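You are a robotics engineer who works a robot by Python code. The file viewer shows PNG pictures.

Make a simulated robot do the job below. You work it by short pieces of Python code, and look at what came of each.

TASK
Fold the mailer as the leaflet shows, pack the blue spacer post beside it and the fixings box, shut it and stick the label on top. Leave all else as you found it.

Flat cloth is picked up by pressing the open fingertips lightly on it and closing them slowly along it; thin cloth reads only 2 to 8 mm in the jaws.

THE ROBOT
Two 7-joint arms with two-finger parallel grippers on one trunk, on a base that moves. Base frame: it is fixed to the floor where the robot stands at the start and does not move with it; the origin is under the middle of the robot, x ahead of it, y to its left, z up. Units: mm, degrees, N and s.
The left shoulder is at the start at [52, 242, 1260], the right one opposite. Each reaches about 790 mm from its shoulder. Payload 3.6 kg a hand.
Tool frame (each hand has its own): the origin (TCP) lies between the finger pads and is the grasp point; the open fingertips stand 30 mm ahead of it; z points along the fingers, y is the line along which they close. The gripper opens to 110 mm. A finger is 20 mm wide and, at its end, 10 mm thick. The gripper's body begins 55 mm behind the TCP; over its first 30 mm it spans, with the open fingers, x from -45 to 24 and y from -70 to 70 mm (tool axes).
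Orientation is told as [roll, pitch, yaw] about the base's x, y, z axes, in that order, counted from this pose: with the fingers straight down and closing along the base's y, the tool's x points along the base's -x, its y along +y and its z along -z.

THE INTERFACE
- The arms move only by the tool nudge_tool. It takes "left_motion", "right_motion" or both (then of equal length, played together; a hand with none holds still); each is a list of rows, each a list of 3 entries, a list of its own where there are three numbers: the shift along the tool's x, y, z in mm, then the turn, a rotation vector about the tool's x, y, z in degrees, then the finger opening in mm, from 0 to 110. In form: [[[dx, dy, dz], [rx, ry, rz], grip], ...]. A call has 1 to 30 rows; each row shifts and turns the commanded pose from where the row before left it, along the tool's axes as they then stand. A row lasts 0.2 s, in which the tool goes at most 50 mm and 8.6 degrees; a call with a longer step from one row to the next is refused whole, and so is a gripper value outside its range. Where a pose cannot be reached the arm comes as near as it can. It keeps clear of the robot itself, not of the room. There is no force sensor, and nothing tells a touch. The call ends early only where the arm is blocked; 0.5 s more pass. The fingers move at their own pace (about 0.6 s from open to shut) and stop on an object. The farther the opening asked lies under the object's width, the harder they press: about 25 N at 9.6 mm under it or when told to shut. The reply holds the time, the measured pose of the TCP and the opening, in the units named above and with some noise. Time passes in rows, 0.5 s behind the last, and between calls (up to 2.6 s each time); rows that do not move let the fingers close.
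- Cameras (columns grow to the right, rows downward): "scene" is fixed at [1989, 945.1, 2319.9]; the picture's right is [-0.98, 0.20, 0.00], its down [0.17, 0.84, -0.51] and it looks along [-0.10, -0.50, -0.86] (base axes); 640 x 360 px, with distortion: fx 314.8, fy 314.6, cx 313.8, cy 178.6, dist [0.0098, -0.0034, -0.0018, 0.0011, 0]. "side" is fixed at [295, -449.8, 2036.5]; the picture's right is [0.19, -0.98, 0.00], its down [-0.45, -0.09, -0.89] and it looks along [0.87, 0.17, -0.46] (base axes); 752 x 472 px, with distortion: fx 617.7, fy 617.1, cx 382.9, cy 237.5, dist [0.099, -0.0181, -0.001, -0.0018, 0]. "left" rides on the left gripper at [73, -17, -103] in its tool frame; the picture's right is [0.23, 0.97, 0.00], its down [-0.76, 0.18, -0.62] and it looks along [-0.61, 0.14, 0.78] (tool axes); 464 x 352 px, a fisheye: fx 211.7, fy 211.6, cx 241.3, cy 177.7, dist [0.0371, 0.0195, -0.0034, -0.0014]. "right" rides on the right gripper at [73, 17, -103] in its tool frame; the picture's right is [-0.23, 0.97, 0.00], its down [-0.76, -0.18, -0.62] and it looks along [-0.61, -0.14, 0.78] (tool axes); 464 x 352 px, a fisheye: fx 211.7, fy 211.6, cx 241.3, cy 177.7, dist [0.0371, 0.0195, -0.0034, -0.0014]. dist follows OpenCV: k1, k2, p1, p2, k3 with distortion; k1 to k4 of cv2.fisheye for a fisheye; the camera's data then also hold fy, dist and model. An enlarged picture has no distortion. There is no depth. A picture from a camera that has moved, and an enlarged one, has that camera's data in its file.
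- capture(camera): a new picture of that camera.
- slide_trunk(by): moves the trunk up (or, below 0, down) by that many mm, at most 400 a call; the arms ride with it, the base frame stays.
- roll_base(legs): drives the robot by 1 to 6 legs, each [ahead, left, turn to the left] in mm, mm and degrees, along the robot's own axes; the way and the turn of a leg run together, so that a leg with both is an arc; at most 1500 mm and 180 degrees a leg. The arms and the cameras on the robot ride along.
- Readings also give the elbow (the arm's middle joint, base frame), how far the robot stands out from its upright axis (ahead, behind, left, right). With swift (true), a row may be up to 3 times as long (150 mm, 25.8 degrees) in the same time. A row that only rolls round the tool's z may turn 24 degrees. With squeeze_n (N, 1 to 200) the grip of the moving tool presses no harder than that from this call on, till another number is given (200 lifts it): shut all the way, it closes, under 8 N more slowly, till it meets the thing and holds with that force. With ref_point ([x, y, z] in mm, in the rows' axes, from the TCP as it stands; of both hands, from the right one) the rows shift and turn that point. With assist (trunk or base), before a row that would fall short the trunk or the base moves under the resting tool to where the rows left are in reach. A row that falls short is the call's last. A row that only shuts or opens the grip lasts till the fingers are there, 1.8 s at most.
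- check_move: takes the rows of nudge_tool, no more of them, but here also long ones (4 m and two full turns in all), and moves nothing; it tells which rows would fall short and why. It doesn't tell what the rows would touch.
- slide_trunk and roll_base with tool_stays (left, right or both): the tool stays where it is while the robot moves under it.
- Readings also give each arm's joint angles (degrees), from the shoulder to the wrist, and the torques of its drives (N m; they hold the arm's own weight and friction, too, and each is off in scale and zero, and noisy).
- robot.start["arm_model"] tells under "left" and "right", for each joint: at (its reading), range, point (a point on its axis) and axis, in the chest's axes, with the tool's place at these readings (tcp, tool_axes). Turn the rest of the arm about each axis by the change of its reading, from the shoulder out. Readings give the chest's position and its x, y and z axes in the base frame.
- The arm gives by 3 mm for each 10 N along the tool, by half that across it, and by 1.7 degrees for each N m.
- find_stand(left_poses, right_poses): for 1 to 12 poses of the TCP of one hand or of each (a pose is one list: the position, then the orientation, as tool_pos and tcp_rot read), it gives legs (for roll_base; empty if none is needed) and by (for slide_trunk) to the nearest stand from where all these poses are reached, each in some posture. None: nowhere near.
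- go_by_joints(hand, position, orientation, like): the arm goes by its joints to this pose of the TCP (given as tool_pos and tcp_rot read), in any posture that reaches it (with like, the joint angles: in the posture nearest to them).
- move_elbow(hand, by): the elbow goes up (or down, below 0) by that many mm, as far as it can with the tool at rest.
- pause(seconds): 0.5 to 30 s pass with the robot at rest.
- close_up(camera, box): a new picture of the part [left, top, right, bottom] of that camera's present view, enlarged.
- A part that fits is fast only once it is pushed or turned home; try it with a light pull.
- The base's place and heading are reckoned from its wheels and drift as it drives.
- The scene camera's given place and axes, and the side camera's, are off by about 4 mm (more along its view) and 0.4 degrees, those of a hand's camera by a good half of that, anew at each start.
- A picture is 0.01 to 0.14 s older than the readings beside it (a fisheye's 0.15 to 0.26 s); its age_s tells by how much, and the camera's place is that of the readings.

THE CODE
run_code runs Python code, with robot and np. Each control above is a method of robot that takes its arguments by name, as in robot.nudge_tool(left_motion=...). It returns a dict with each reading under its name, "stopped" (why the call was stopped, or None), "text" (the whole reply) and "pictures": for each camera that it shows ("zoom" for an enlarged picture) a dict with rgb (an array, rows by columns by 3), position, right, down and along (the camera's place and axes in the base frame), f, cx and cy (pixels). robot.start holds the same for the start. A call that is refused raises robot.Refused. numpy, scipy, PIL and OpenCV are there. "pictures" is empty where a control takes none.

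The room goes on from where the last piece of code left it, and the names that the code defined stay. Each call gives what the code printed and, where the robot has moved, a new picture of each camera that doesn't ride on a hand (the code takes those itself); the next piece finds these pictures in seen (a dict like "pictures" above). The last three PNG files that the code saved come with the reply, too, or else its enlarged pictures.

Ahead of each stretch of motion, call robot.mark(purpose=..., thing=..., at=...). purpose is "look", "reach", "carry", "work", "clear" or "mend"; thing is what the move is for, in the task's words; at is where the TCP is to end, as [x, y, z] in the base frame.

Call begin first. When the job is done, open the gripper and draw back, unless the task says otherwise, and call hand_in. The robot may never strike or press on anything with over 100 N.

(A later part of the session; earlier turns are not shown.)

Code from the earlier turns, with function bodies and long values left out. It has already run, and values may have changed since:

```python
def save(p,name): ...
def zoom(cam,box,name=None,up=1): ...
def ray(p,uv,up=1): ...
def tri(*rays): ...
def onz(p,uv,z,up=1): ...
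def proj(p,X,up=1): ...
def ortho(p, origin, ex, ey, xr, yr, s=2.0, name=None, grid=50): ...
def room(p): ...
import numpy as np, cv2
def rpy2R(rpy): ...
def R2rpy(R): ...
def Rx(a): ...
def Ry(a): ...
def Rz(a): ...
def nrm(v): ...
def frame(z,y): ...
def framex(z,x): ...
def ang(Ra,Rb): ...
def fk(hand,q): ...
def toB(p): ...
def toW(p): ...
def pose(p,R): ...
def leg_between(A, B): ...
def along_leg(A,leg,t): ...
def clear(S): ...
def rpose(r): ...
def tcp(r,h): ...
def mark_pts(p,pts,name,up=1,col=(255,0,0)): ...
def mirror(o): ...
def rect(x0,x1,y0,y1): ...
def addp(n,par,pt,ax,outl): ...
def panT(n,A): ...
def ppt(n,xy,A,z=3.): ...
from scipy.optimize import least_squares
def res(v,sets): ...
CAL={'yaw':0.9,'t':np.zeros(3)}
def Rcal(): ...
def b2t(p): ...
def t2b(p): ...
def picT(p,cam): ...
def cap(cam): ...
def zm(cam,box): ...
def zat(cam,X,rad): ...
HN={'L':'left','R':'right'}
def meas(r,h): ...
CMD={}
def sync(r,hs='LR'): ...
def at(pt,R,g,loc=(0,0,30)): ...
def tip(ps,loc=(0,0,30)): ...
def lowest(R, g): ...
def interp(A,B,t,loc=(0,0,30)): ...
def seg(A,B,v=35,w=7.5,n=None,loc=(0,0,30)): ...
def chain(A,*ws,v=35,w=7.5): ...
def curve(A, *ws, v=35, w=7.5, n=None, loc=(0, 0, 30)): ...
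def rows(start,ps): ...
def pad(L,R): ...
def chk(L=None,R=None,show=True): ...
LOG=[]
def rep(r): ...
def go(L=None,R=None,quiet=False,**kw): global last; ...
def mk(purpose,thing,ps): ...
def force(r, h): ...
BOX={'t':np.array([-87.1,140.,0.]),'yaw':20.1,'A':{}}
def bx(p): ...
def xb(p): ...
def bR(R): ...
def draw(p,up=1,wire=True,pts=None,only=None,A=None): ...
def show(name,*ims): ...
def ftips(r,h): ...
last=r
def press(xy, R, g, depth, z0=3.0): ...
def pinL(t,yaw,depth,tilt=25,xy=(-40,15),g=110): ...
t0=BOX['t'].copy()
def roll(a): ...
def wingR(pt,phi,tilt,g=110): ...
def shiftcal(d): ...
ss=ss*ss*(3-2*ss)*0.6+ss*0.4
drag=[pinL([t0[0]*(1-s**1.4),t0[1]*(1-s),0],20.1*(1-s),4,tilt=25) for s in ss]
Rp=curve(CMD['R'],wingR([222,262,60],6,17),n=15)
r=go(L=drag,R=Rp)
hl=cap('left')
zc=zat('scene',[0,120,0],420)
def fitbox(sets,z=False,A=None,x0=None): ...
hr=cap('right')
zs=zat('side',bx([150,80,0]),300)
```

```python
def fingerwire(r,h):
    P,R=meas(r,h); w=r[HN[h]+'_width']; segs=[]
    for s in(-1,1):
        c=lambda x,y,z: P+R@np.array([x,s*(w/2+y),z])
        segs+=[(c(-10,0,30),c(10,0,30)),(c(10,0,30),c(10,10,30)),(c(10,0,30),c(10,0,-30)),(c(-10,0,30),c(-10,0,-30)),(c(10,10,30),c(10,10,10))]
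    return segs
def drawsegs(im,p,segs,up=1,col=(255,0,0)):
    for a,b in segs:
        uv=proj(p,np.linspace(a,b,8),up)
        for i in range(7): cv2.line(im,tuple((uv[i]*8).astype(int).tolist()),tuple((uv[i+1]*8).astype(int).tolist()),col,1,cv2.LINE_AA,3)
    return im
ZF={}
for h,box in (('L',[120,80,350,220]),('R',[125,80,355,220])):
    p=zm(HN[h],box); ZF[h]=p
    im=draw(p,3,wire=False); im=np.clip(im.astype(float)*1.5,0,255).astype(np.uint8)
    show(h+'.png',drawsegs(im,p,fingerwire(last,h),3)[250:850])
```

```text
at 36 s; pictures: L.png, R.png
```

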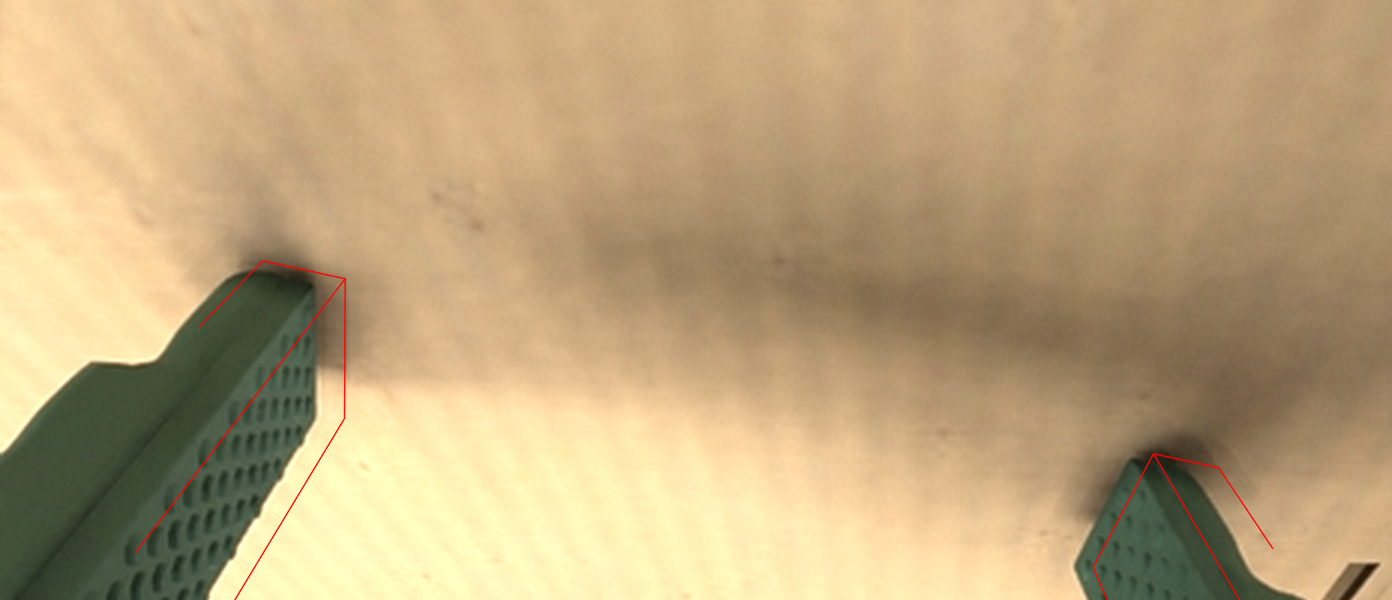

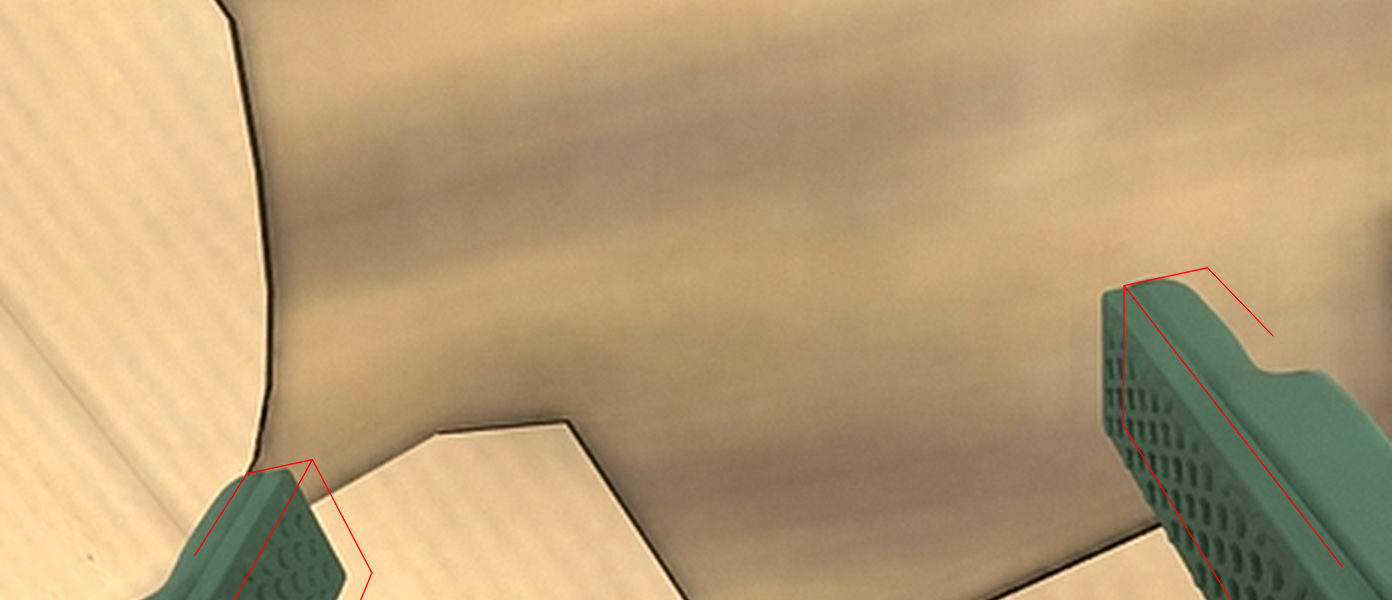

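```python
HC={}
ob={'L':[((10,-55),(315,282)),((-10,-55),(316,418)),((10,55),(1133,457)),((-10,55),(1074,567))],
    'R':[((10,-55),(289,467)),((-10,-55),(347,577)),((10,55),(1103,293)),((-10,55),(1104,430))]}
for h in 'LR':
    p=ZF[h]; P,R=meas(last,h); Cm=np.stack([p['right'],p['down'],p['along']],1)
    def f(v):
        q=dict(p); q['position']=p['position']+Cm@v
        return np.concatenate([proj(q,P+R@np.array([x,y,30]),3)[0]-np.array([u,w+250]) for (x,y),(u,w) in ob[h]])
    s=least_squares(f,[0,0,0]); print(h,s.x,s.fun); HC[HN[h]]=s.x
_picT=picT
def picT(p,cam):
    q=_picT(p,cam)
    if cam in HC: q['position']=q['position']+np.stack([q['right'],q['down'],q['along']],1)@HC[cam]
    return q
hl=cap('left'); hr=cap('right')
v3=fitbox([(hl,1.8,[((-131,-89),(762,93)),((131,-89),(50,167)),((-127.7,-64),(717,157)),((-127.7,-28),(681,227)),((127.7,-64),(90,199)),((127.7,-28),(136,241))])],z=True)
v2=fitbox([(hr,2.5,[((202.2,311),(332,85)),((122.5,344.7),(212,148)),((213.5,157),(536,349)),((188,169),(478,357)),((221.5,88.3),(642,471)),((202.2,250),(398,185))])],z=True)
```

```text
L [ 3.3 -0.5  1.2] [ 0.1 -2.8  0.9  2.  -0.4 -1.5 -0.7  2.8]
R [ 3.  -1.1  0.9] [-1.3 -1.2  2.2  2.1 -0.3 -1.7 -0.5  1.1]
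fit [-15.5  39.6  20.   -3. ] res mm [-0.2 -0.8  0.6 -0.9  0.7 -0.1 -0.6  1.  -0.2  0.1 -0.2  0.9]
fit [-17.   37.1  20.1  -7.1] res mm [ 1.2 -0.7 -1.8  1.1  0.9 -0.1 -0.3 -0.5 -1.3 -0.1  1.2  0.2]
at 36 s; pictures: none, as the robot has not moved
```

```python
shiftcal([3.2,0,0]); sync(last,'R')
def low(xy,z,R,g=110,side=1):
    # centre of one fingertip over xy, the hand's lowest point at z
    P=np.array([xy[0],xy[1],0.])-R@np.array([0,side*(g/2+5),30]); P[2]=z-lowest(R,g); return (P,R,float(g))
Rw=Ry(6)@Rx(15)@roll(180)
c=bx([275,106,0]); print(c)
Rp=curve(CMD['R'],low(c,14,Rw),v=22)+[low(c,z,Rw) for z in(6,2,0)]
print(force(last,'R'))
mk('reach','the mailer',Rp[-1])
r=go(R=Rp); print(force(r,'R'))
def zlow(r,h):
    P,R=meas(r,h); return P[2]+lowest(R,r[HN[h]+'_width'])
print(zlow(r,'R'),zlow(r,'L'))
zs=zat('side',c,110); show('a.png',draw(zs,1.3,wire=False,pts=ftips(r,'R')))
```

```text
[209.5 232.4   0. ]
[ 0.8  5.5 26.4]
L tip [-37.   16.1   5.8] err [-0.   0.6  2.9] rot [0.9 0.  0.6] w 110.0 elb [-272.    7.  349.] q [92, 10, -125, 118, -165, 91, -81]
R tip [148.5 232.2  11. ] err [-1.3 -0.1  2.1] rot [-0.   0.2 -0. ] w 109.9 elb [355. -44. 269.] q [71, 27, -77, 74, -144, 81, 25]
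[ 1.4  7.  24.8]
1.9094034935154198 1.9497880986519576
at 37 s; pictures: scene, side, a.png
```

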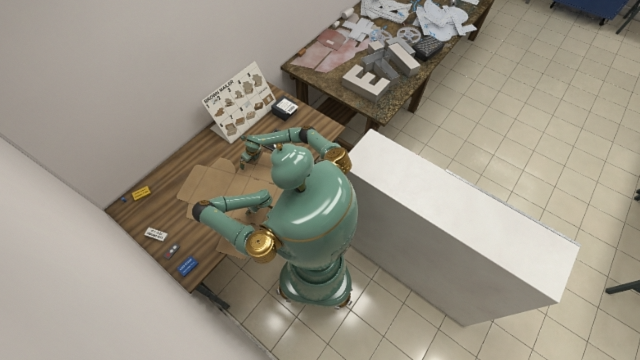

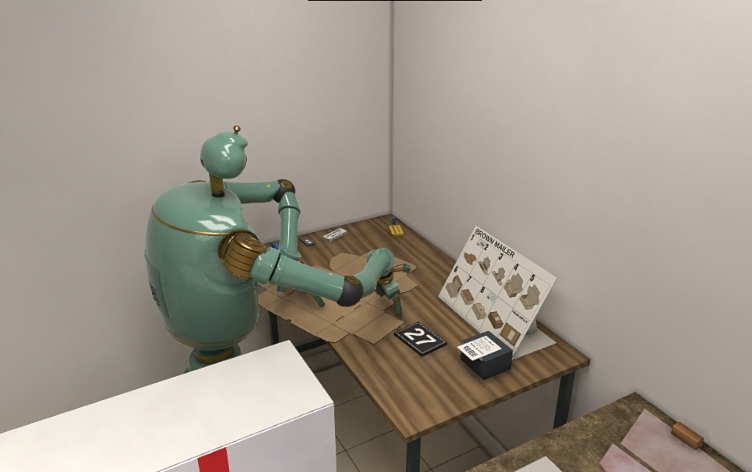

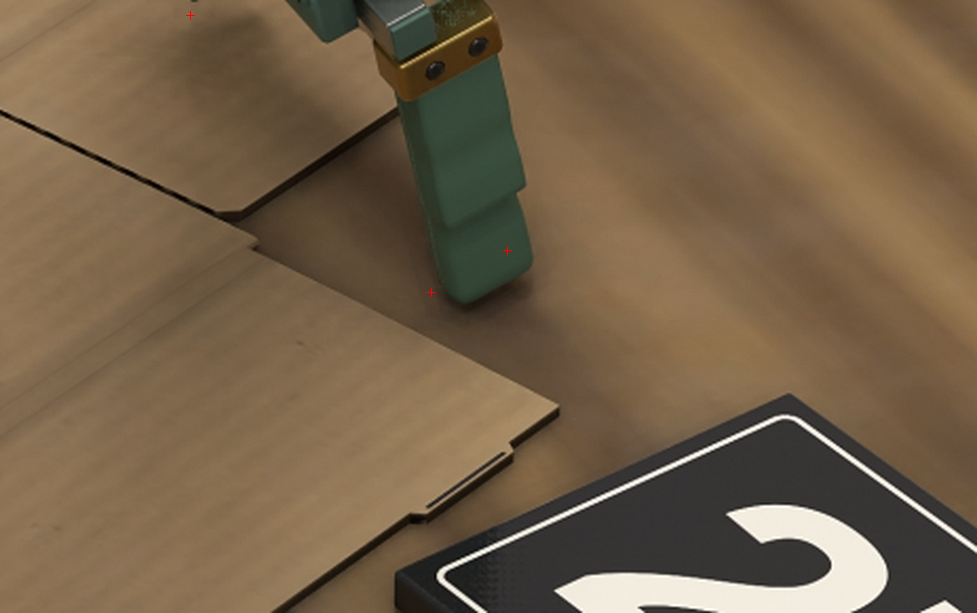

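```python
c=bx([275,100,0])
r=go(R=[low(c,-2,Rw)]); print(force(r,'R'),zlow(r,'R'))
```

```text
L tip [-37.   16.1   5.8] err [-0.   0.6  2.9] rot [0.9 0.  0.6] w 110.0 elb [-272.    7.  349.] q [92, 10, -125, 118, -165, 91, -81]
R tip [150.7 226.5   8.6] err [-1.1 -0.2  1.7] rot [-0.   0.2 -0. ] w 109.9 elb [360. -48. 268.] q [70, 28, -77, 76, -145, 81, 26]
[ 4.5 -0.5 28.5] -0.49059650648455744
at 38 s; pictures: scene, side
```

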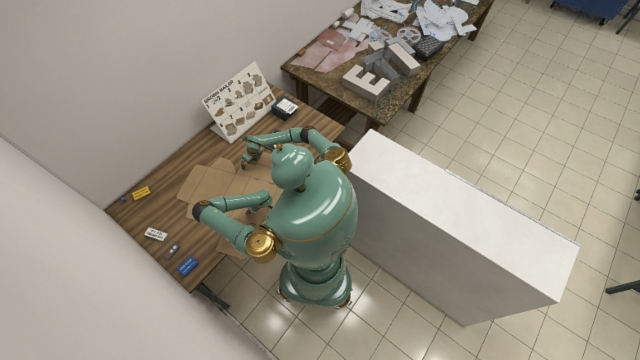

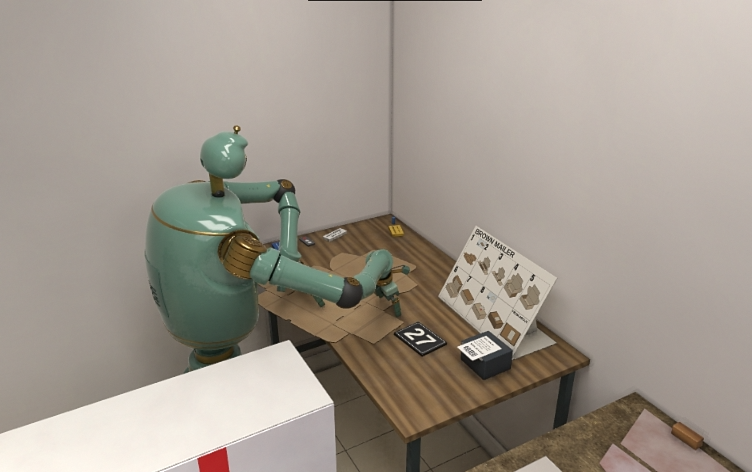

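```python
pts=[np.array([-12.3-1.5*s,38.3-27*s,0])+Rz(20.1*(1-s))@np.array([275,93,0]) for s in np.linspace(0,1,12)]
Rp=[low(c,-3.8,Rw) for c in pts]
mk('work','the mailer',Rp[-1])
r=go(R=Rp); print(force(r,'R'),zlow(r,'R'))
BOX['t']=np.array([-14,11,0.]); BOX['yaw']=0
zc=zat('scene',[0,150,0],380); show('b.png',draw(zc,2,wire=False,pts=[bx(list(q)+[3]) for q in [(202.2,311),(-202.2,311),(122.5,344.7),(-122.5,344.7),(213.5,157),(131,89),(-316,81.5)]]))
hl=cap('left'); hr=cap('right')
show('a.png',draw(hl,1.8),draw(hr,1.8,pts=ftips(r,'R')))
```

```text
L tip [-34.3  11.3   7. ] err [ 2.4 -3.7  4.3] rot [-0.1  0.  -0.7] w 109.9 elb [-272.    7.  349.] q [92, 10, -124, 118, -164, 90, -82]
R tip [201.2 104.8   7.9] err [-0.4  0.1  2.7] rot [ 0.9 -0.3  0.5] w 109.9 elb [ 458. -121.  269.] q [62, 49, -78, 110, -153, 83, 39]
[ 5.5 -8.6 25.9] -0.7680943100586575
at 40 s; pictures: scene, side, b.png, a.png
```

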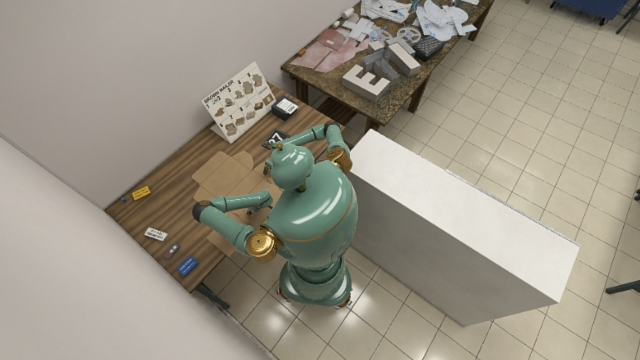

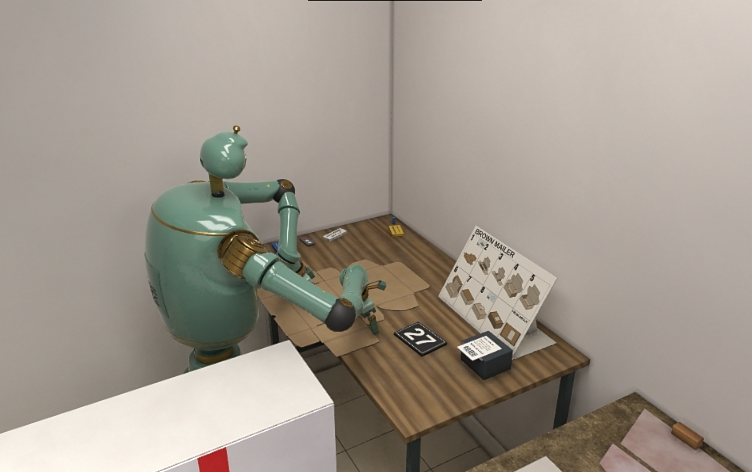

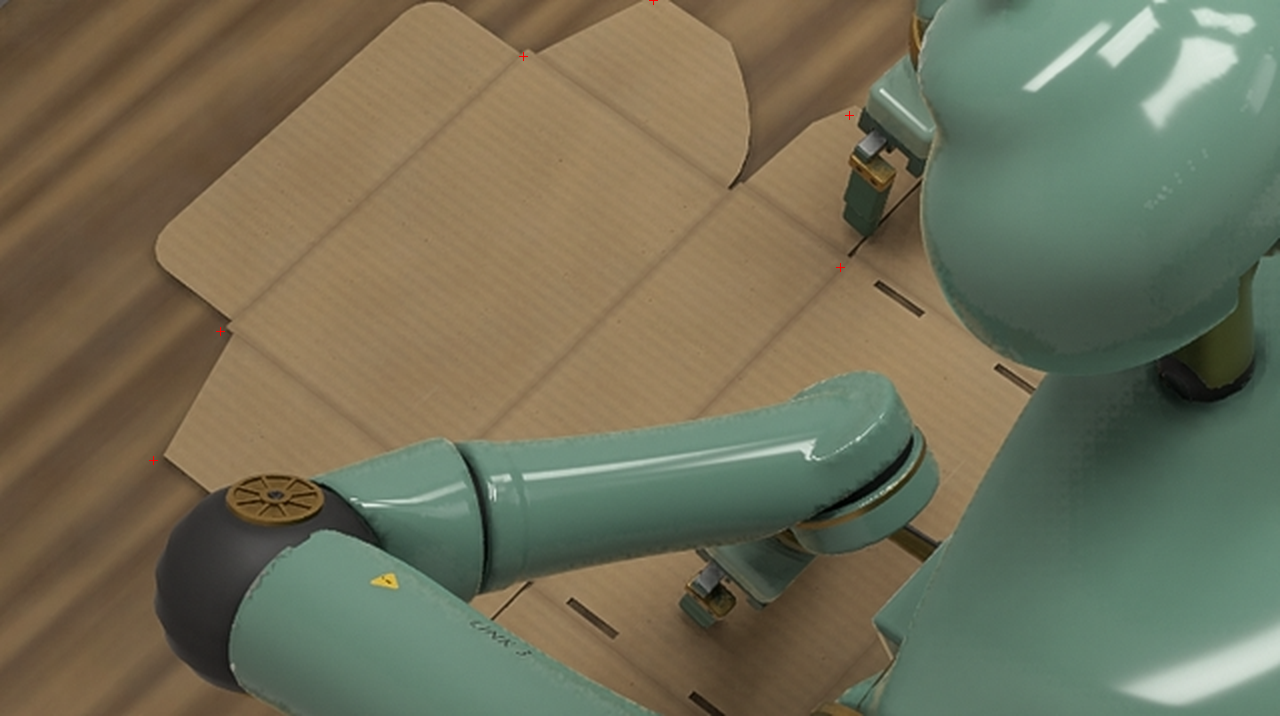

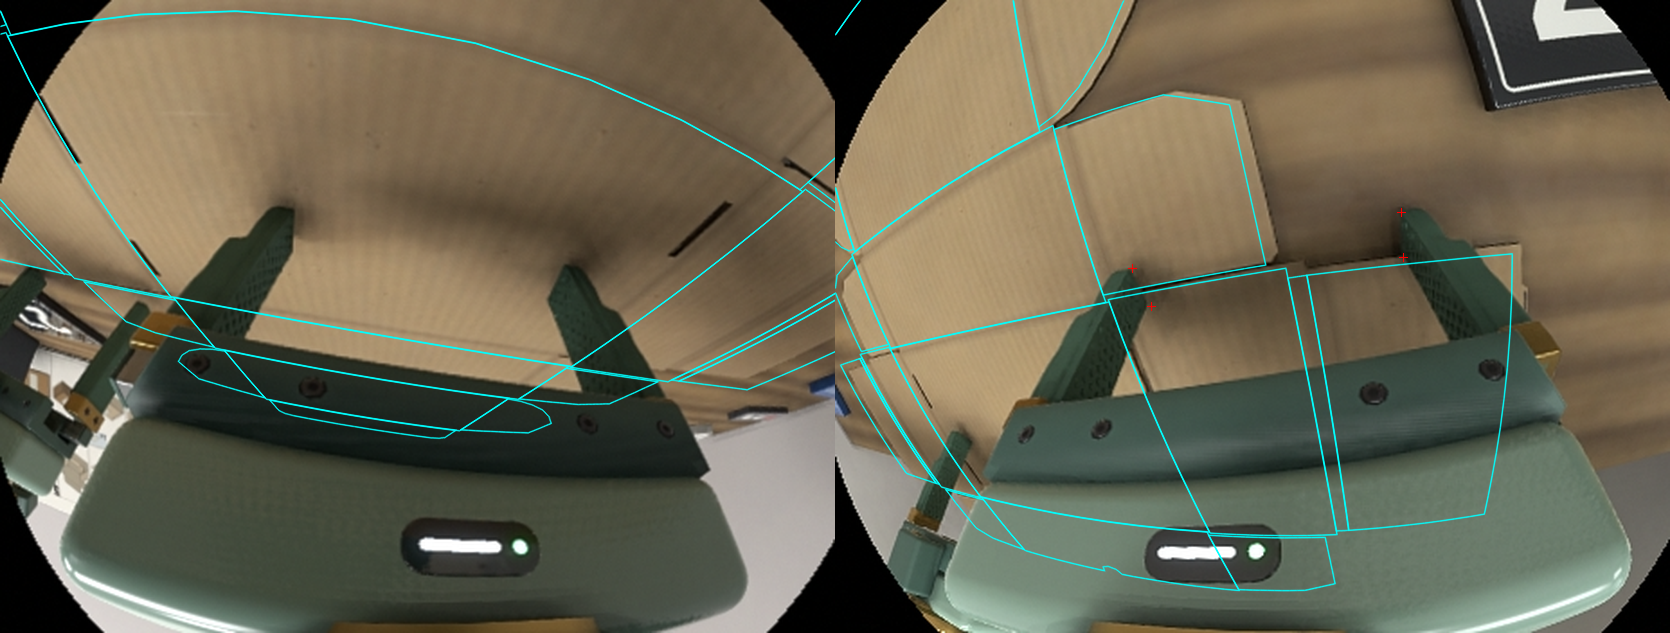

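```python
shiftcal([0,0,0.8])
v1=fitbox([(zc,2,[((-202.2,311),(164,456)),((131,89),(850,256)),((122.5,344.7),(528,50)),((-122.5,344.7),(227,326)),((-131,89),(531,582)),((202.2,250),(731,42))])])
BOX['t']=np.array([v1[0],v1[1],0]); BOX['yaw']=v1[2]
Rw=bR(Ry(6)@Rx(17)@roll(180))
c=bx([202.2+5+9,272,0])
c0=tip(CMD['R'],(0,60,30))
Rp=curve(CMD['R'],low(c0+[-3,20,0],10,Rw),low(c+[8,-30,0],14,Rw),low(c,4,Rw),v=28)+[low(c,0,Rw)]
chk(R=Rp)
mk('reach','the lid of the mailer',Rp[-1])
r=go(R=Rp); print(force(r,'R'),zlow(r,'R'))
hr=zm('right',[200,40,400,200])
show('a.png',drawsegs(draw(hr,2.2),hr,fingerwire(r,'R'),2.2))
```

```text
fit [-5.3 10.3  0.6] res mm [-0.1 -0.5 -1.3  0.9  0.2  0.2  1.1  0.4  0.6 -0.9 -0.5  0.1]
check(8 rows): every row is in reach
L tip [-34.2  11.4   7.6] err [ 2.4 -3.6  4.1] rot [ 0.1 -0.  -0.6] w 110.0 elb [-272.    7.  350.] q [92, 10, -124, 118, -164, 90, -82]
R tip [144.8 282.5  11.6] err [-3.7 -1.4  2.4] rot [-0.   0.   0.2] w 109.9 elb [312. -30. 276.] q [73, 18, -75, 56, -141, 76, 16]
[ 2.3  4.2 26.7] 2.3625735610622627
at 43 s; pictures: scene, side, a.png
```

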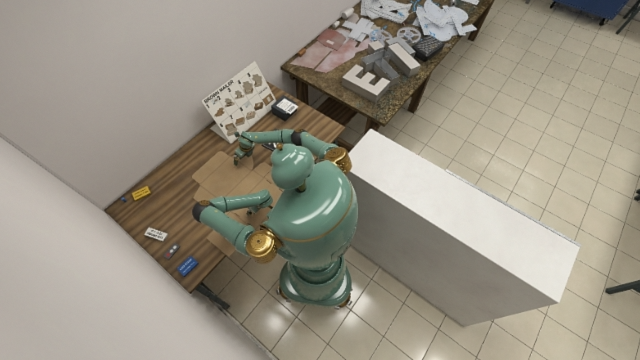

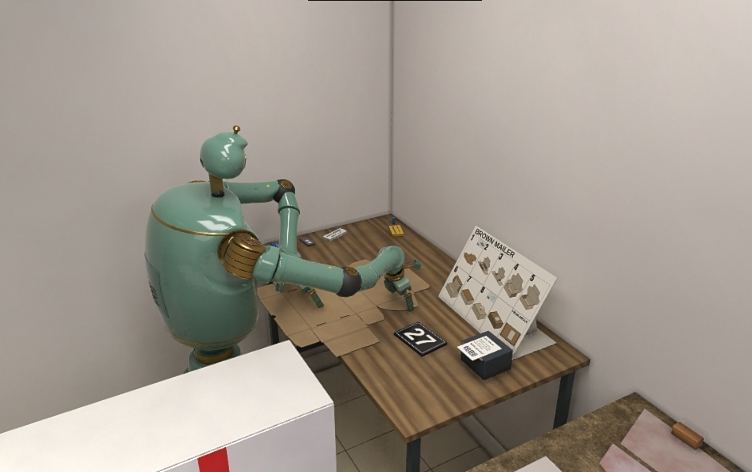

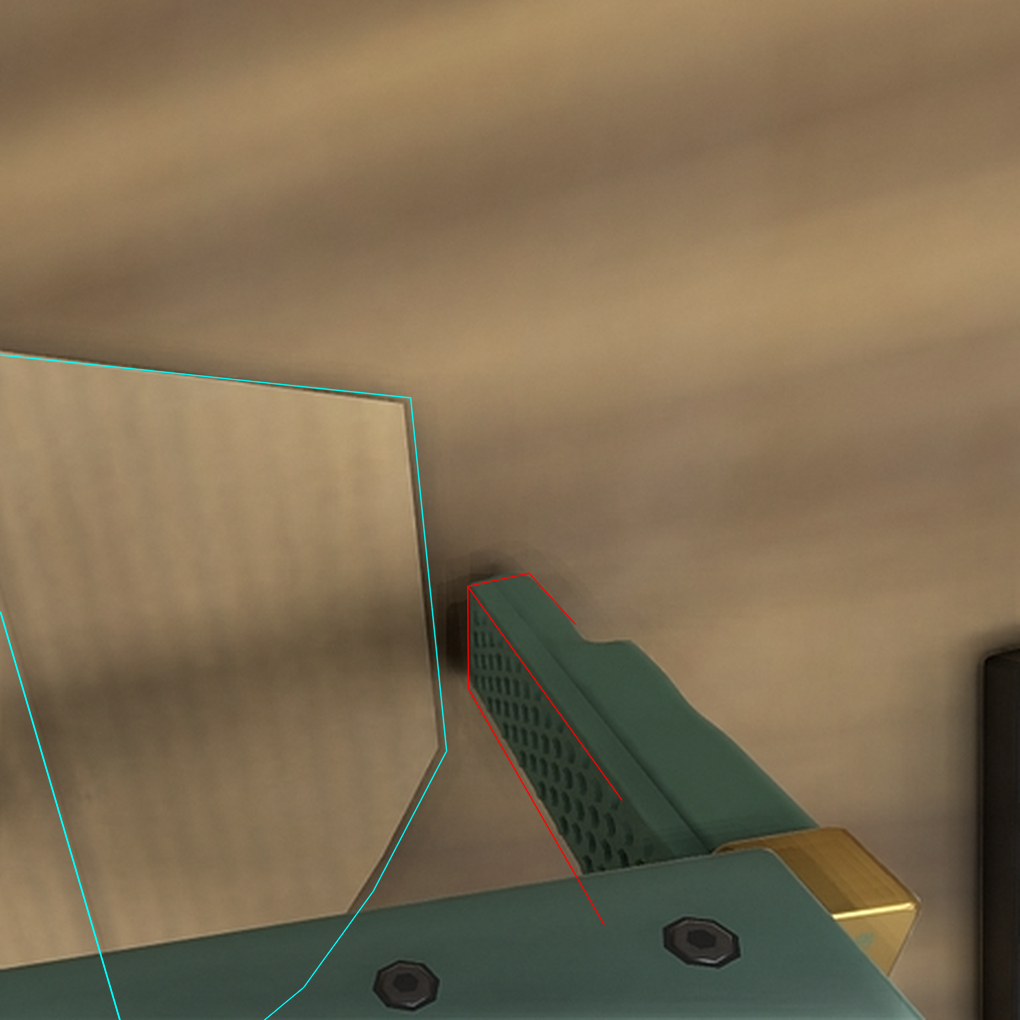

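```python
sync(last,'R')
e=onz(hr,(424,600),3,2.2); print(xb(e))
xe=xb(e)[0]
def Rwing(phi,tilt=12): return bR(Ry(phi)@Rx(tilt)@roll(180))
loc=(-7,55,29)
A1=low(bx([xe+5+2,272,0]),-1.0,Rwing(3.5)); A2=low(bx([xe+5-3.0,272,0]),-0.8,Rwing(3.5))
k0=xb(tip(A2,loc)); print(k0)
Rp=[A1,A2]
for th_,dl,phi in[(2,0.7,3.5),(5,1.3,5),(9,1.8,9),(14,2.2,14),(20,2.5,20),(26,2.5,26)]:
    t=np.radians(th_); Rp.append(at(bx(k0+[-79.7*(1-np.cos(t))-dl,0,79.7*np.sin(t)]),Rwing(phi),110,loc))
chk(R=Rp)
mk('work','the lid of the mailer',Rp[-1])
r=go(R=Rp)
hr=cap('right'); zs=zat('side',bx([170,250,20]),190)
show('a.png',draw(hr,1.8),draw(zs,1.3,wire=False))
```

```text
[201.  278.5   3. ]
[198.  264.9   1. ]
check(8 rows): every row is in reach
L tip [-34.5  12.    7.6] err [ 2.2 -3.1  4.1] rot [ 0.1 -0.  -0.3] w 110.0 elb [-272.    7.  350.] q [92, 10, -124, 118, -164, 90, -82]
R tip [134.3 283.9  57.8] err [ 4.1  0.1 -2.8] rot [ 0.2  0.1 -0.1] w 109.9 elb [333. -32. 276.] q [72, 22, -63, 53, -122, 78, 2]
at 45 s; pictures: scene, side, a.png
```

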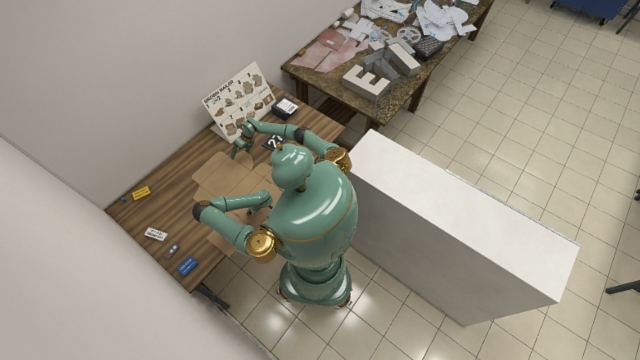

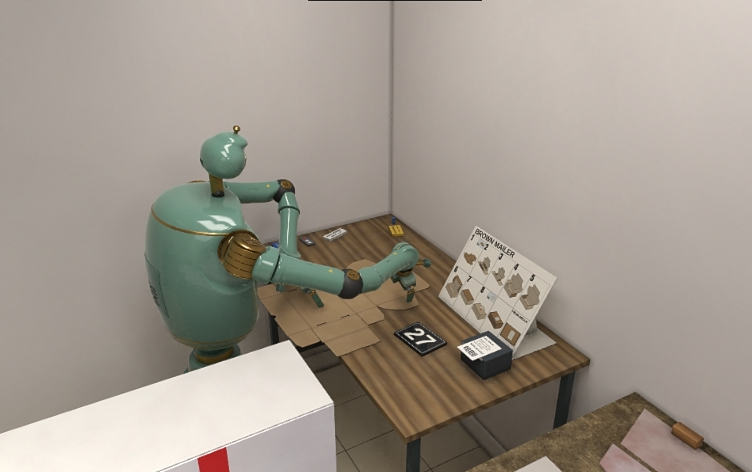

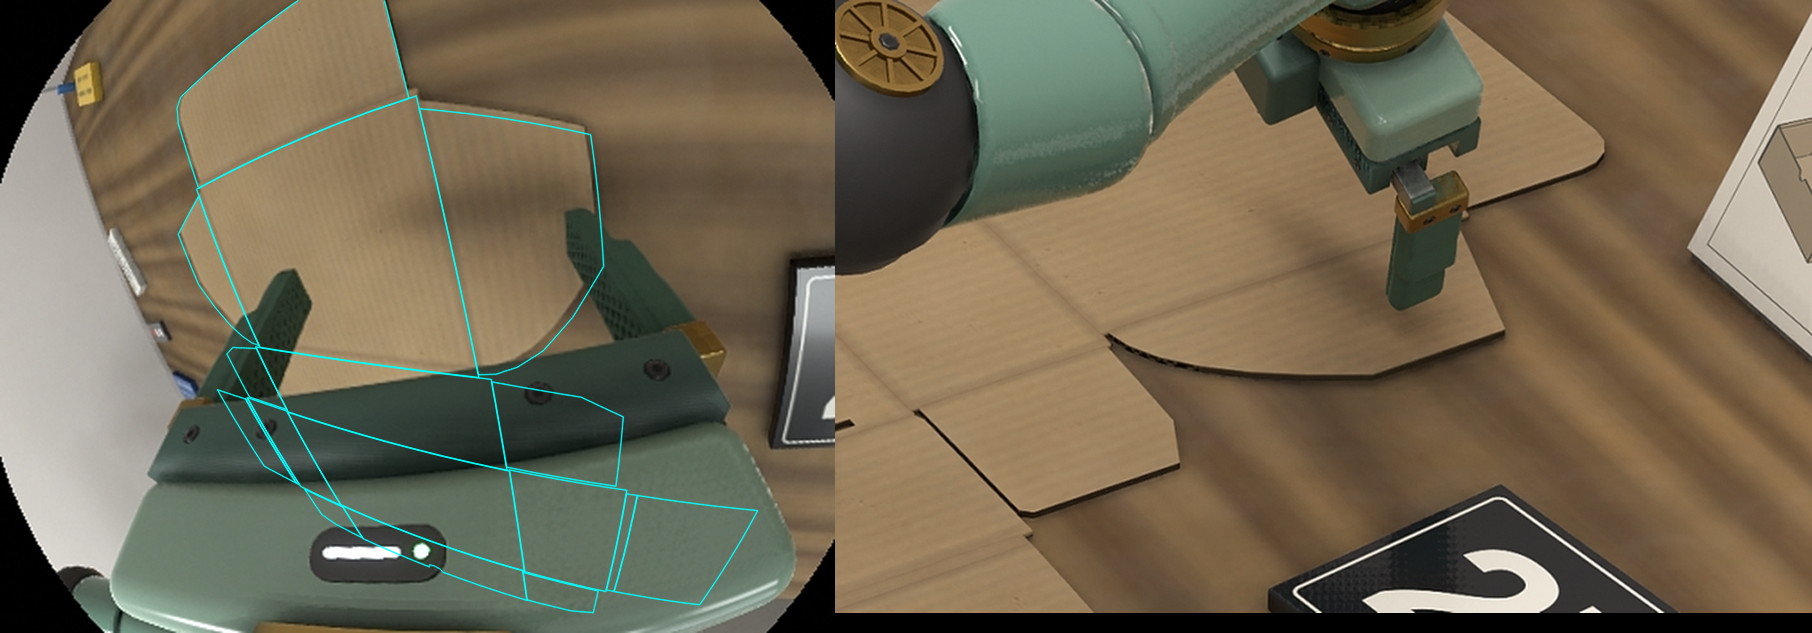

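```python
c=robot.capture(camera='right'); print(c.keys()); print(c['text'])
def campose(h):
    p=robot.capture(camera=HN[h])['pictures'][HN[h]]; s=robot.start['pictures'][HN[h]]
    Ps,Rs=np.array(robot.start[HN[h]+'_tool_pos']),rpy2R(robot.start[HN[h]+'_tcp_rot'])
    M=lambda q:np.stack([q['right'],q['down'],q['along']],1)
    Rct=Rs.T@M(s); pct=Rs.T@(s['position']-Ps)
    R=M(p)@Rct.T; return b2t(p['position']-R@pct),Rcal()@R
for i in range(3): P,R=campose('R'); print(P-CMD['R'][0], campose('L')[0]-CMD['L'][0])
hr=cap('right')
v2=fitbox([(hr,1.8,[((202.2,311),(584,127)),((122.5,344.7),(416,90)),((122.5,176),(478,368)),((-122.5,344.7),(195,185))])],z=False)
```

```text
dict_keys(['stopped', 'text', 'taken', 'pictures'])
taken
[ 3.7  2.7 -4.7] [ 3.1 -0.7  2.2]
[ 3.7  2.7 -4.7] [ 3.1 -0.7  2.2]
[ 3.7  2.7 -4.7] [ 3.1 -0.7  2.2]
fit [-5.8 14.2  0.6] res mm [ 1.7 -0.8 -1.6 -0.8 -0.8  2.5 -0.4  0. ]
at 45 s; pictures: none, as the robot has not moved
```

```python
print(last['robot x, y, heading'],last['chest position'],last['chest axes'])
r=robot.pause(seconds=0.5); last=r; rep(r); print(r['robot x, y, heading'],r['chest position'],r['chest axes'],zlow(r,'L'),force(r,'L'))
print(campose('R')[0]-CMD['R'][0], campose('L')[0]-CMD['L'][0])
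for t in LOG:
    print([l for l in t.split('\n') if l.startswith(('time','robot x','chest pos','left_tool'))])
```

```text
[1875.8, 408.1, -50.9] [1912.5, 366.3, 1183.1] [[0.6245, -0.7663, -0.1508], [0.7752, 0.6317, 0.0], [0.0952, -0.1169, 0.9886]]
L tip [-34.5  12.    7.6] err [ 2.2 -3.1  4.1] rot [ 0.1 -0.  -0.3] w 110.0 elb [-272.    7.  350.] q [92, 10, -124, 118, -164, 90, -82]
R tip [134.2 283.9  57.8] err [ 4.  -0.  -2.8] rot [ 0.2  0.1 -0.1] w 109.9 elb [333. -32. 276.] q [72, 22, -63, 53, -122, 78, 2]
[1875.8, 408.1, -50.9] [1912.5, 366.4, 1183.1] [[0.6245, -0.7663, -0.1507], [0.7752, 0.6317, 0.0001], [0.0952, -0.1169, 0.9886]] 3.8855941348467766 [-6.6  3.2 19.1]
[ 3.6  2.6 -4.8] [ 3.1 -0.7  2.1]
['time_s: 32.0', 'left_tool_pos: [2291.6, 95.1, 814.5]', 'robot x, y, heading: [1875.9, 408.1, -50.9]', 'chest position: [1912.6, 366.3, 1181.4]']
['time_s: 35.6', 'left_tool_pos: [2146.1, 138.4, 813.5]', 'robot x, y, heading: [1875.9, 408.1, -50.9]', 'chest position: [1913.2, 367.0, 1182.9]']
['time_s: 37.2', 'left_tool_pos: [2146.1, 138.4, 813.5]', 'robot x, y, heading: [1875.8, 408.1, -50.9]', 'chest position: [1913.3, 366.9, 1182.9]']
['time_s: 37.8', 'left_tool_pos: [2146.1, 138.4, 813.5]', 'robot x, y, heading: [1875.8, 408.1, -50.9]', 'chest position: [1913.4, 366.9, 1182.9]']
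['time_s: 40.5', 'left_tool_pos: [2141.5, 140.2, 814.9]', 'robot x, y, heading: [1875.8, 408.1, -50.9]', 'chest position: [1912.6, 366.2, 1183.1]']
['time_s: 42.5', 'left_tool_pos: [2141.5, 140.1, 814.7]', 'robot x, y, heading: [1875.8, 408.2, -50.9]', 'chest position: [1912.5, 366.4, 1183.1]']
['time_s: 45.3', 'left_tool_pos: [2142.0, 139.8, 814.7]', 'robot x, y, heading: [1875.8, 408.1, -50.9]', 'chest position: [1912.5, 366.3, 1183.1]']
at 46 s; pictures: scene, side
```

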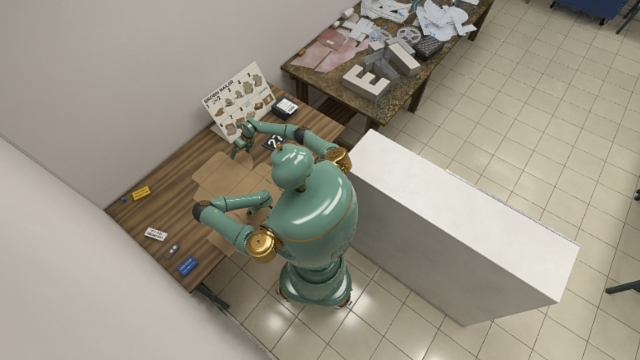

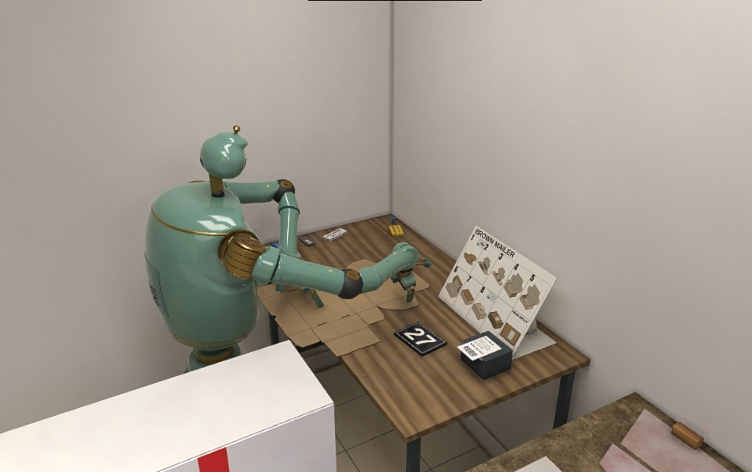

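```python
def camintool(h,r,p):
    P,R=np.array(r[HN[h]+'_tool_pos']),rpy2R(r[HN[h]+'_tcp_rot']); return R.T@(p['position']-P), R.T@p['along']*100
for h in 'LR':
    print(h,camintool(h,robot.start,robot.start['pictures'][HN[h]]),camintool(h,last,robot.capture(camera=HN[h])['pictures'][HN[h]]))
zs=zat('side',tip(meas(last,'R'),(0,55,30)),70)
zs2=zat('side',tip(meas(last,'L'),(0,-55,30)),70)
show('a.png',drawsegs(draw(zs,1,wire=True),zs,fingerwire(last,'R')),drawsegs(draw(zs2,1,wire=True),zs2,fingerwire(last,'L')))
zs=zat('scene',tip(meas(last,'R'),(0,0,30)),130)
zs2=zat('scene',tip(meas(last,'L'),(0,55,30)),130)
show('b.png',drawsegs(draw(zs,1.2,wire=True),zs,fingerwire(last,'R'),1.2),drawsegs(draw(zs2,1.2,wire=True),zs2,fingerwire(last,'L'),1.2))
```

```text
L (array([  75.4,  -16.7, -104.4]), array([-60.8,  14.1,  78.1])) (array([  74. ,  -17.7, -101.6]), array([-60.7,  14.2,  78.2]))
R (array([  72.7,   16.2, -103.9]), array([-60.8, -14.2,  78.1])) (array([  74.7,   16.5, -101.6]), array([-60.7, -14. ,  78.3]))
at 46 s; pictures: a.png, b.png
```

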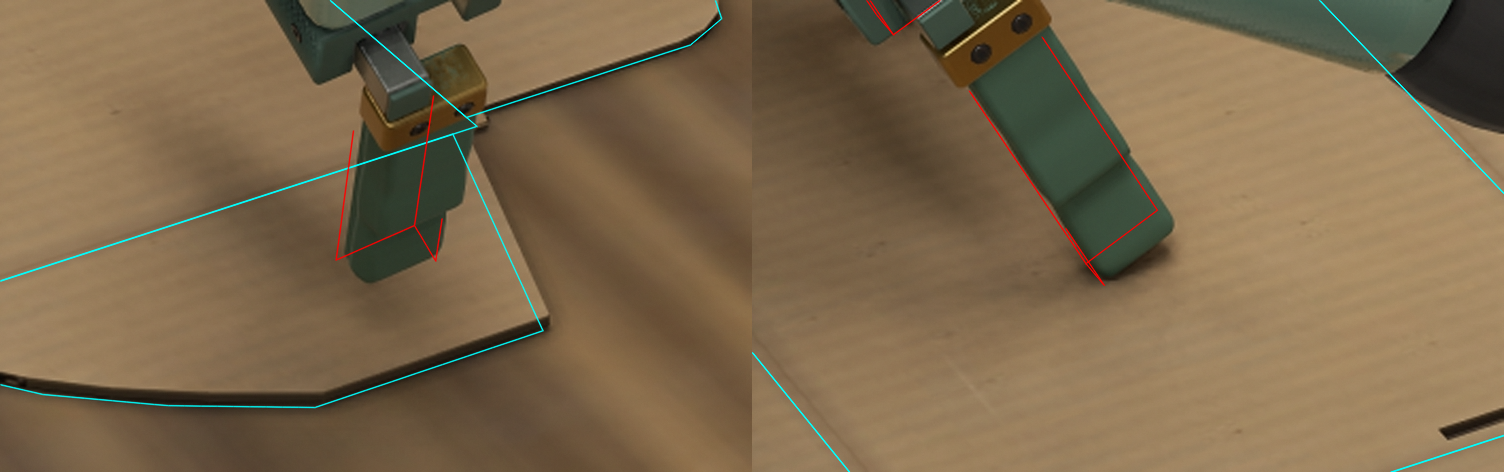

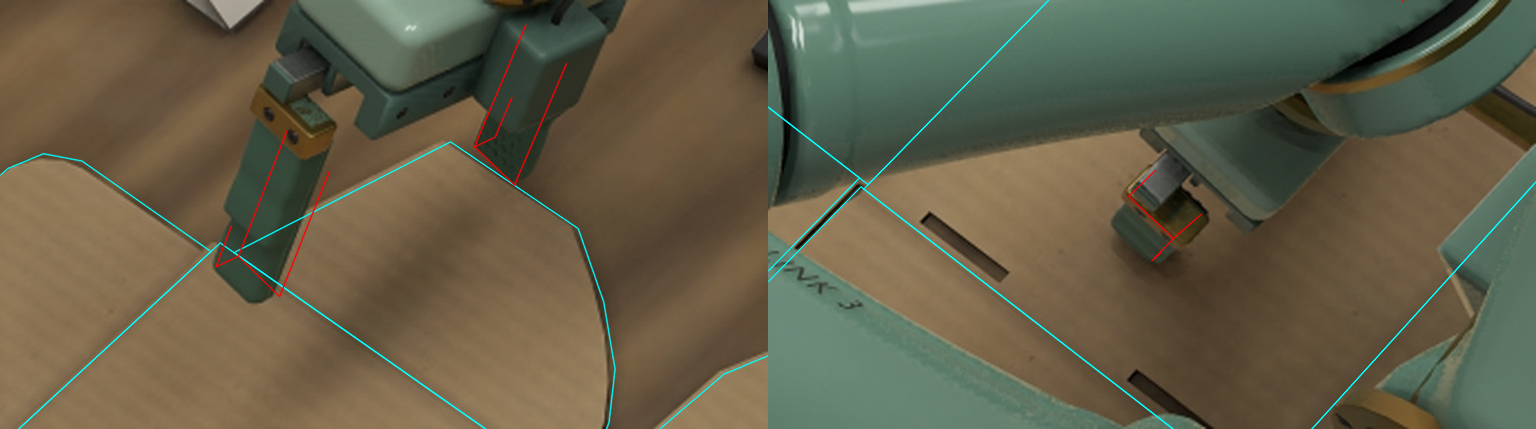

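```python
MOUNT={}
for h,box in (('L',[120,80,350,220]),('R',[125,80,355,220])):
    p=_picT(robot.close_up(camera=HN[h],box=box)['pictures']['zoom'],HN[h]); P,R=meas(last,h)
    def f(v):
        q=dict(p); q['position']=P+R@v
        return np.concatenate([proj(q,P+R@np.array([x,y,30]),3)[0]-np.array([u,w+250]) for (x,y),(u,w) in ob[h]])
    s=least_squares(f,[73,0,-103]); print(h,s.x,s.fun); MOUNT[HN[h]]=s.x
def picT(p,cam):
    q=_picT(p,cam)
    if cam in MOUNT:
        P,R=meas(last,cam[0].upper()); q['position']=P+R@MOUNT[cam]
    return q
def nudgeCMD(h,d): CMD[h]=(CMD[h][0]+np.array(d,float),CMD[h][1],CMD[h][2])
nudgeCMD('R',[2,0,-1.5])
Rw=Rwing(3.5)
Rp=curve(CMD['R'],low(bx([xe+5+9,272,0]),12,Rwing(8)),low(bx([xe+5+7,272,0]),3,Rw),v=25)+[low(bx([xe+5+4,272,0]),0,Rw),low(bx([xe+5+1,272,0]),-0.5,Rw)]
mk('mend','the lid of the mailer',Rp[-1])
r=go(R=Rp); print(force(r,'R'),zlow(r,'R'),xb(tip(meas(r,'R'),loc)))
hr=zm('right',[250,70,370,170])
zs=zat('side',tip(meas(last,'R'),(0,55,30)),50)
show('a.png',drawsegs(draw(hr,1.3),hr,fingerwire(r,'R'),1.3),draw(zs,1.2,wire=False))
```

```text
L [  71.6  -15.  -102.4] [ 0.4 -3.3  0.8  1.6 -0.4 -0.9 -0.9  3.2]
R [  72.    18.7 -101.5] [-1.1 -0.8  2.3  2.7 -0.4 -2.2 -0.6  0.6]
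L tip [-34.5  12.    7.6] err [ 2.2 -3.1  4.1] rot [ 0.1 -0.  -0.3] w 110.0 elb [-272.    7.  350.] q [92, 10, -124, 118, -164, 90, -82]
R tip [138.1 283.9   5.4] err [-1.1  0.   0.2] rot [ 0.1 -0.1 -0.2] w 109.9 elb [276. -15. 285.] q [76, 11, -77, 44, -137, 79, 10]
[-1.9 16.4 20.6] -0.18407532973651541 [201.  264.9   1.6]
at 47 s; pictures: scene, side, a.png
```

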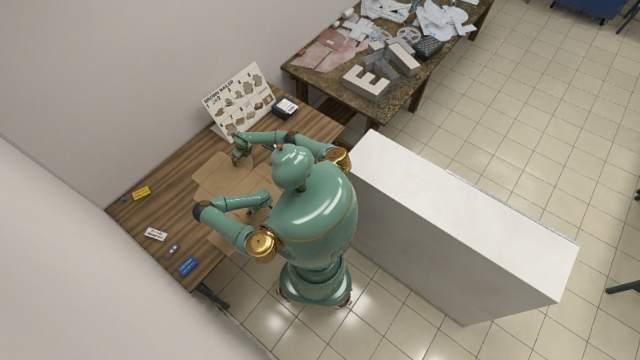

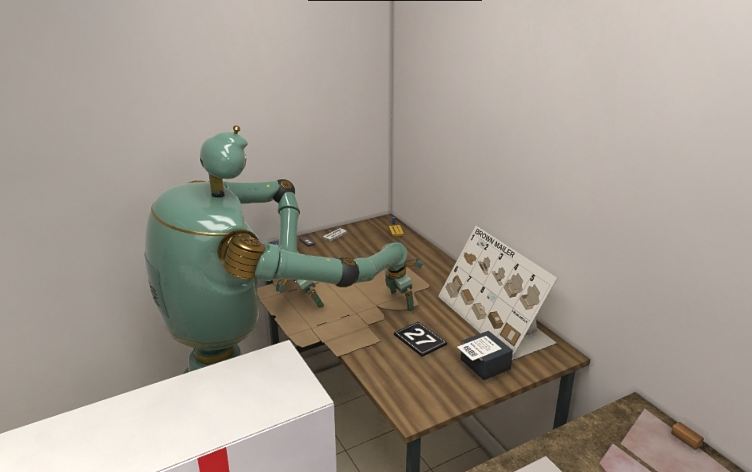

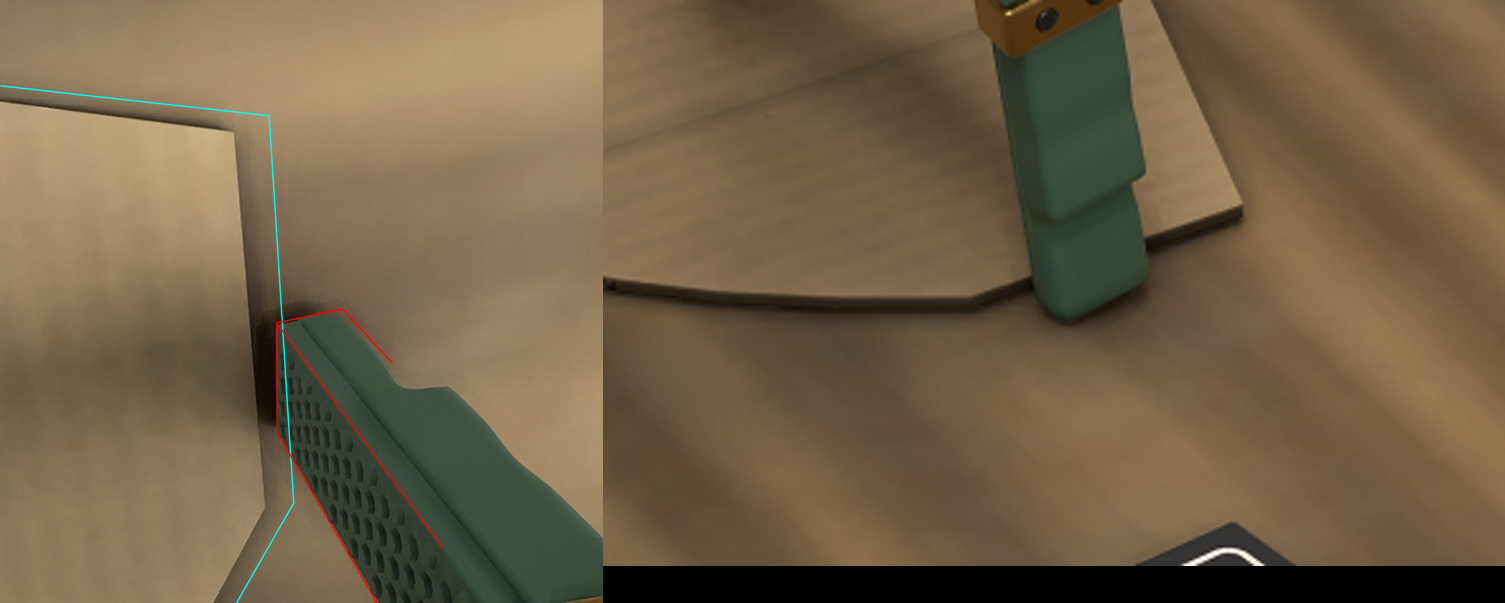

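```python
def off(ps,d,g=None): return (ps[0]+np.array(d,float),ps[1],ps[2] if g is None else float(g))
C=CMD['R']
Rp=[off(C,d) for d in[(-2.5,0,0),(-5,0,0),(-6.5,0,1),(-8,0,3),(-9.2,0,5.5),(-10.4,0,8.5),(-11.6,0,12),(-12.8,0,16),(-14,0,20)]]
Lp=[off(CMD['L'],(0.5,-0.8,-1.5)),off(CMD['L'],(1,-1.5,-3))]
mk('work','the lid of the mailer',Rp[-1])
r=go(L=Lp,R=Rp); print(force(r,'L'),force(r,'R'),zlow(r,'R'),xb(tip(meas(r,'R'),loc)))
hr=cap('right')
zs=zat('side',bx([170,250,20]),150)
show('a.png',draw(hr,1.7),draw(zs,1.25,wire=False))
```

```text
L tip [-34.9  11.7   7.6] err [ 1. -2.  7.] rot [0.4 0.  0.3] w 109.8 elb [-266.    9.  351.] q [93, 9, -125, 118, -164, 90, -80]
R tip [131.  285.8  25.9] err [5.4 1.7 0.7] rot [ 0.5 -1.   0.3] w 109.9 elb [278. -12. 294.] q [78, 12, -79, 47, -138, 82, 11]
[-2.3  0.7 12.1] [-11.3   9.3  22.5] 21.25441556346793 [194.  267.2  23. ]
at 49 s; pictures: scene, side, a.png
```

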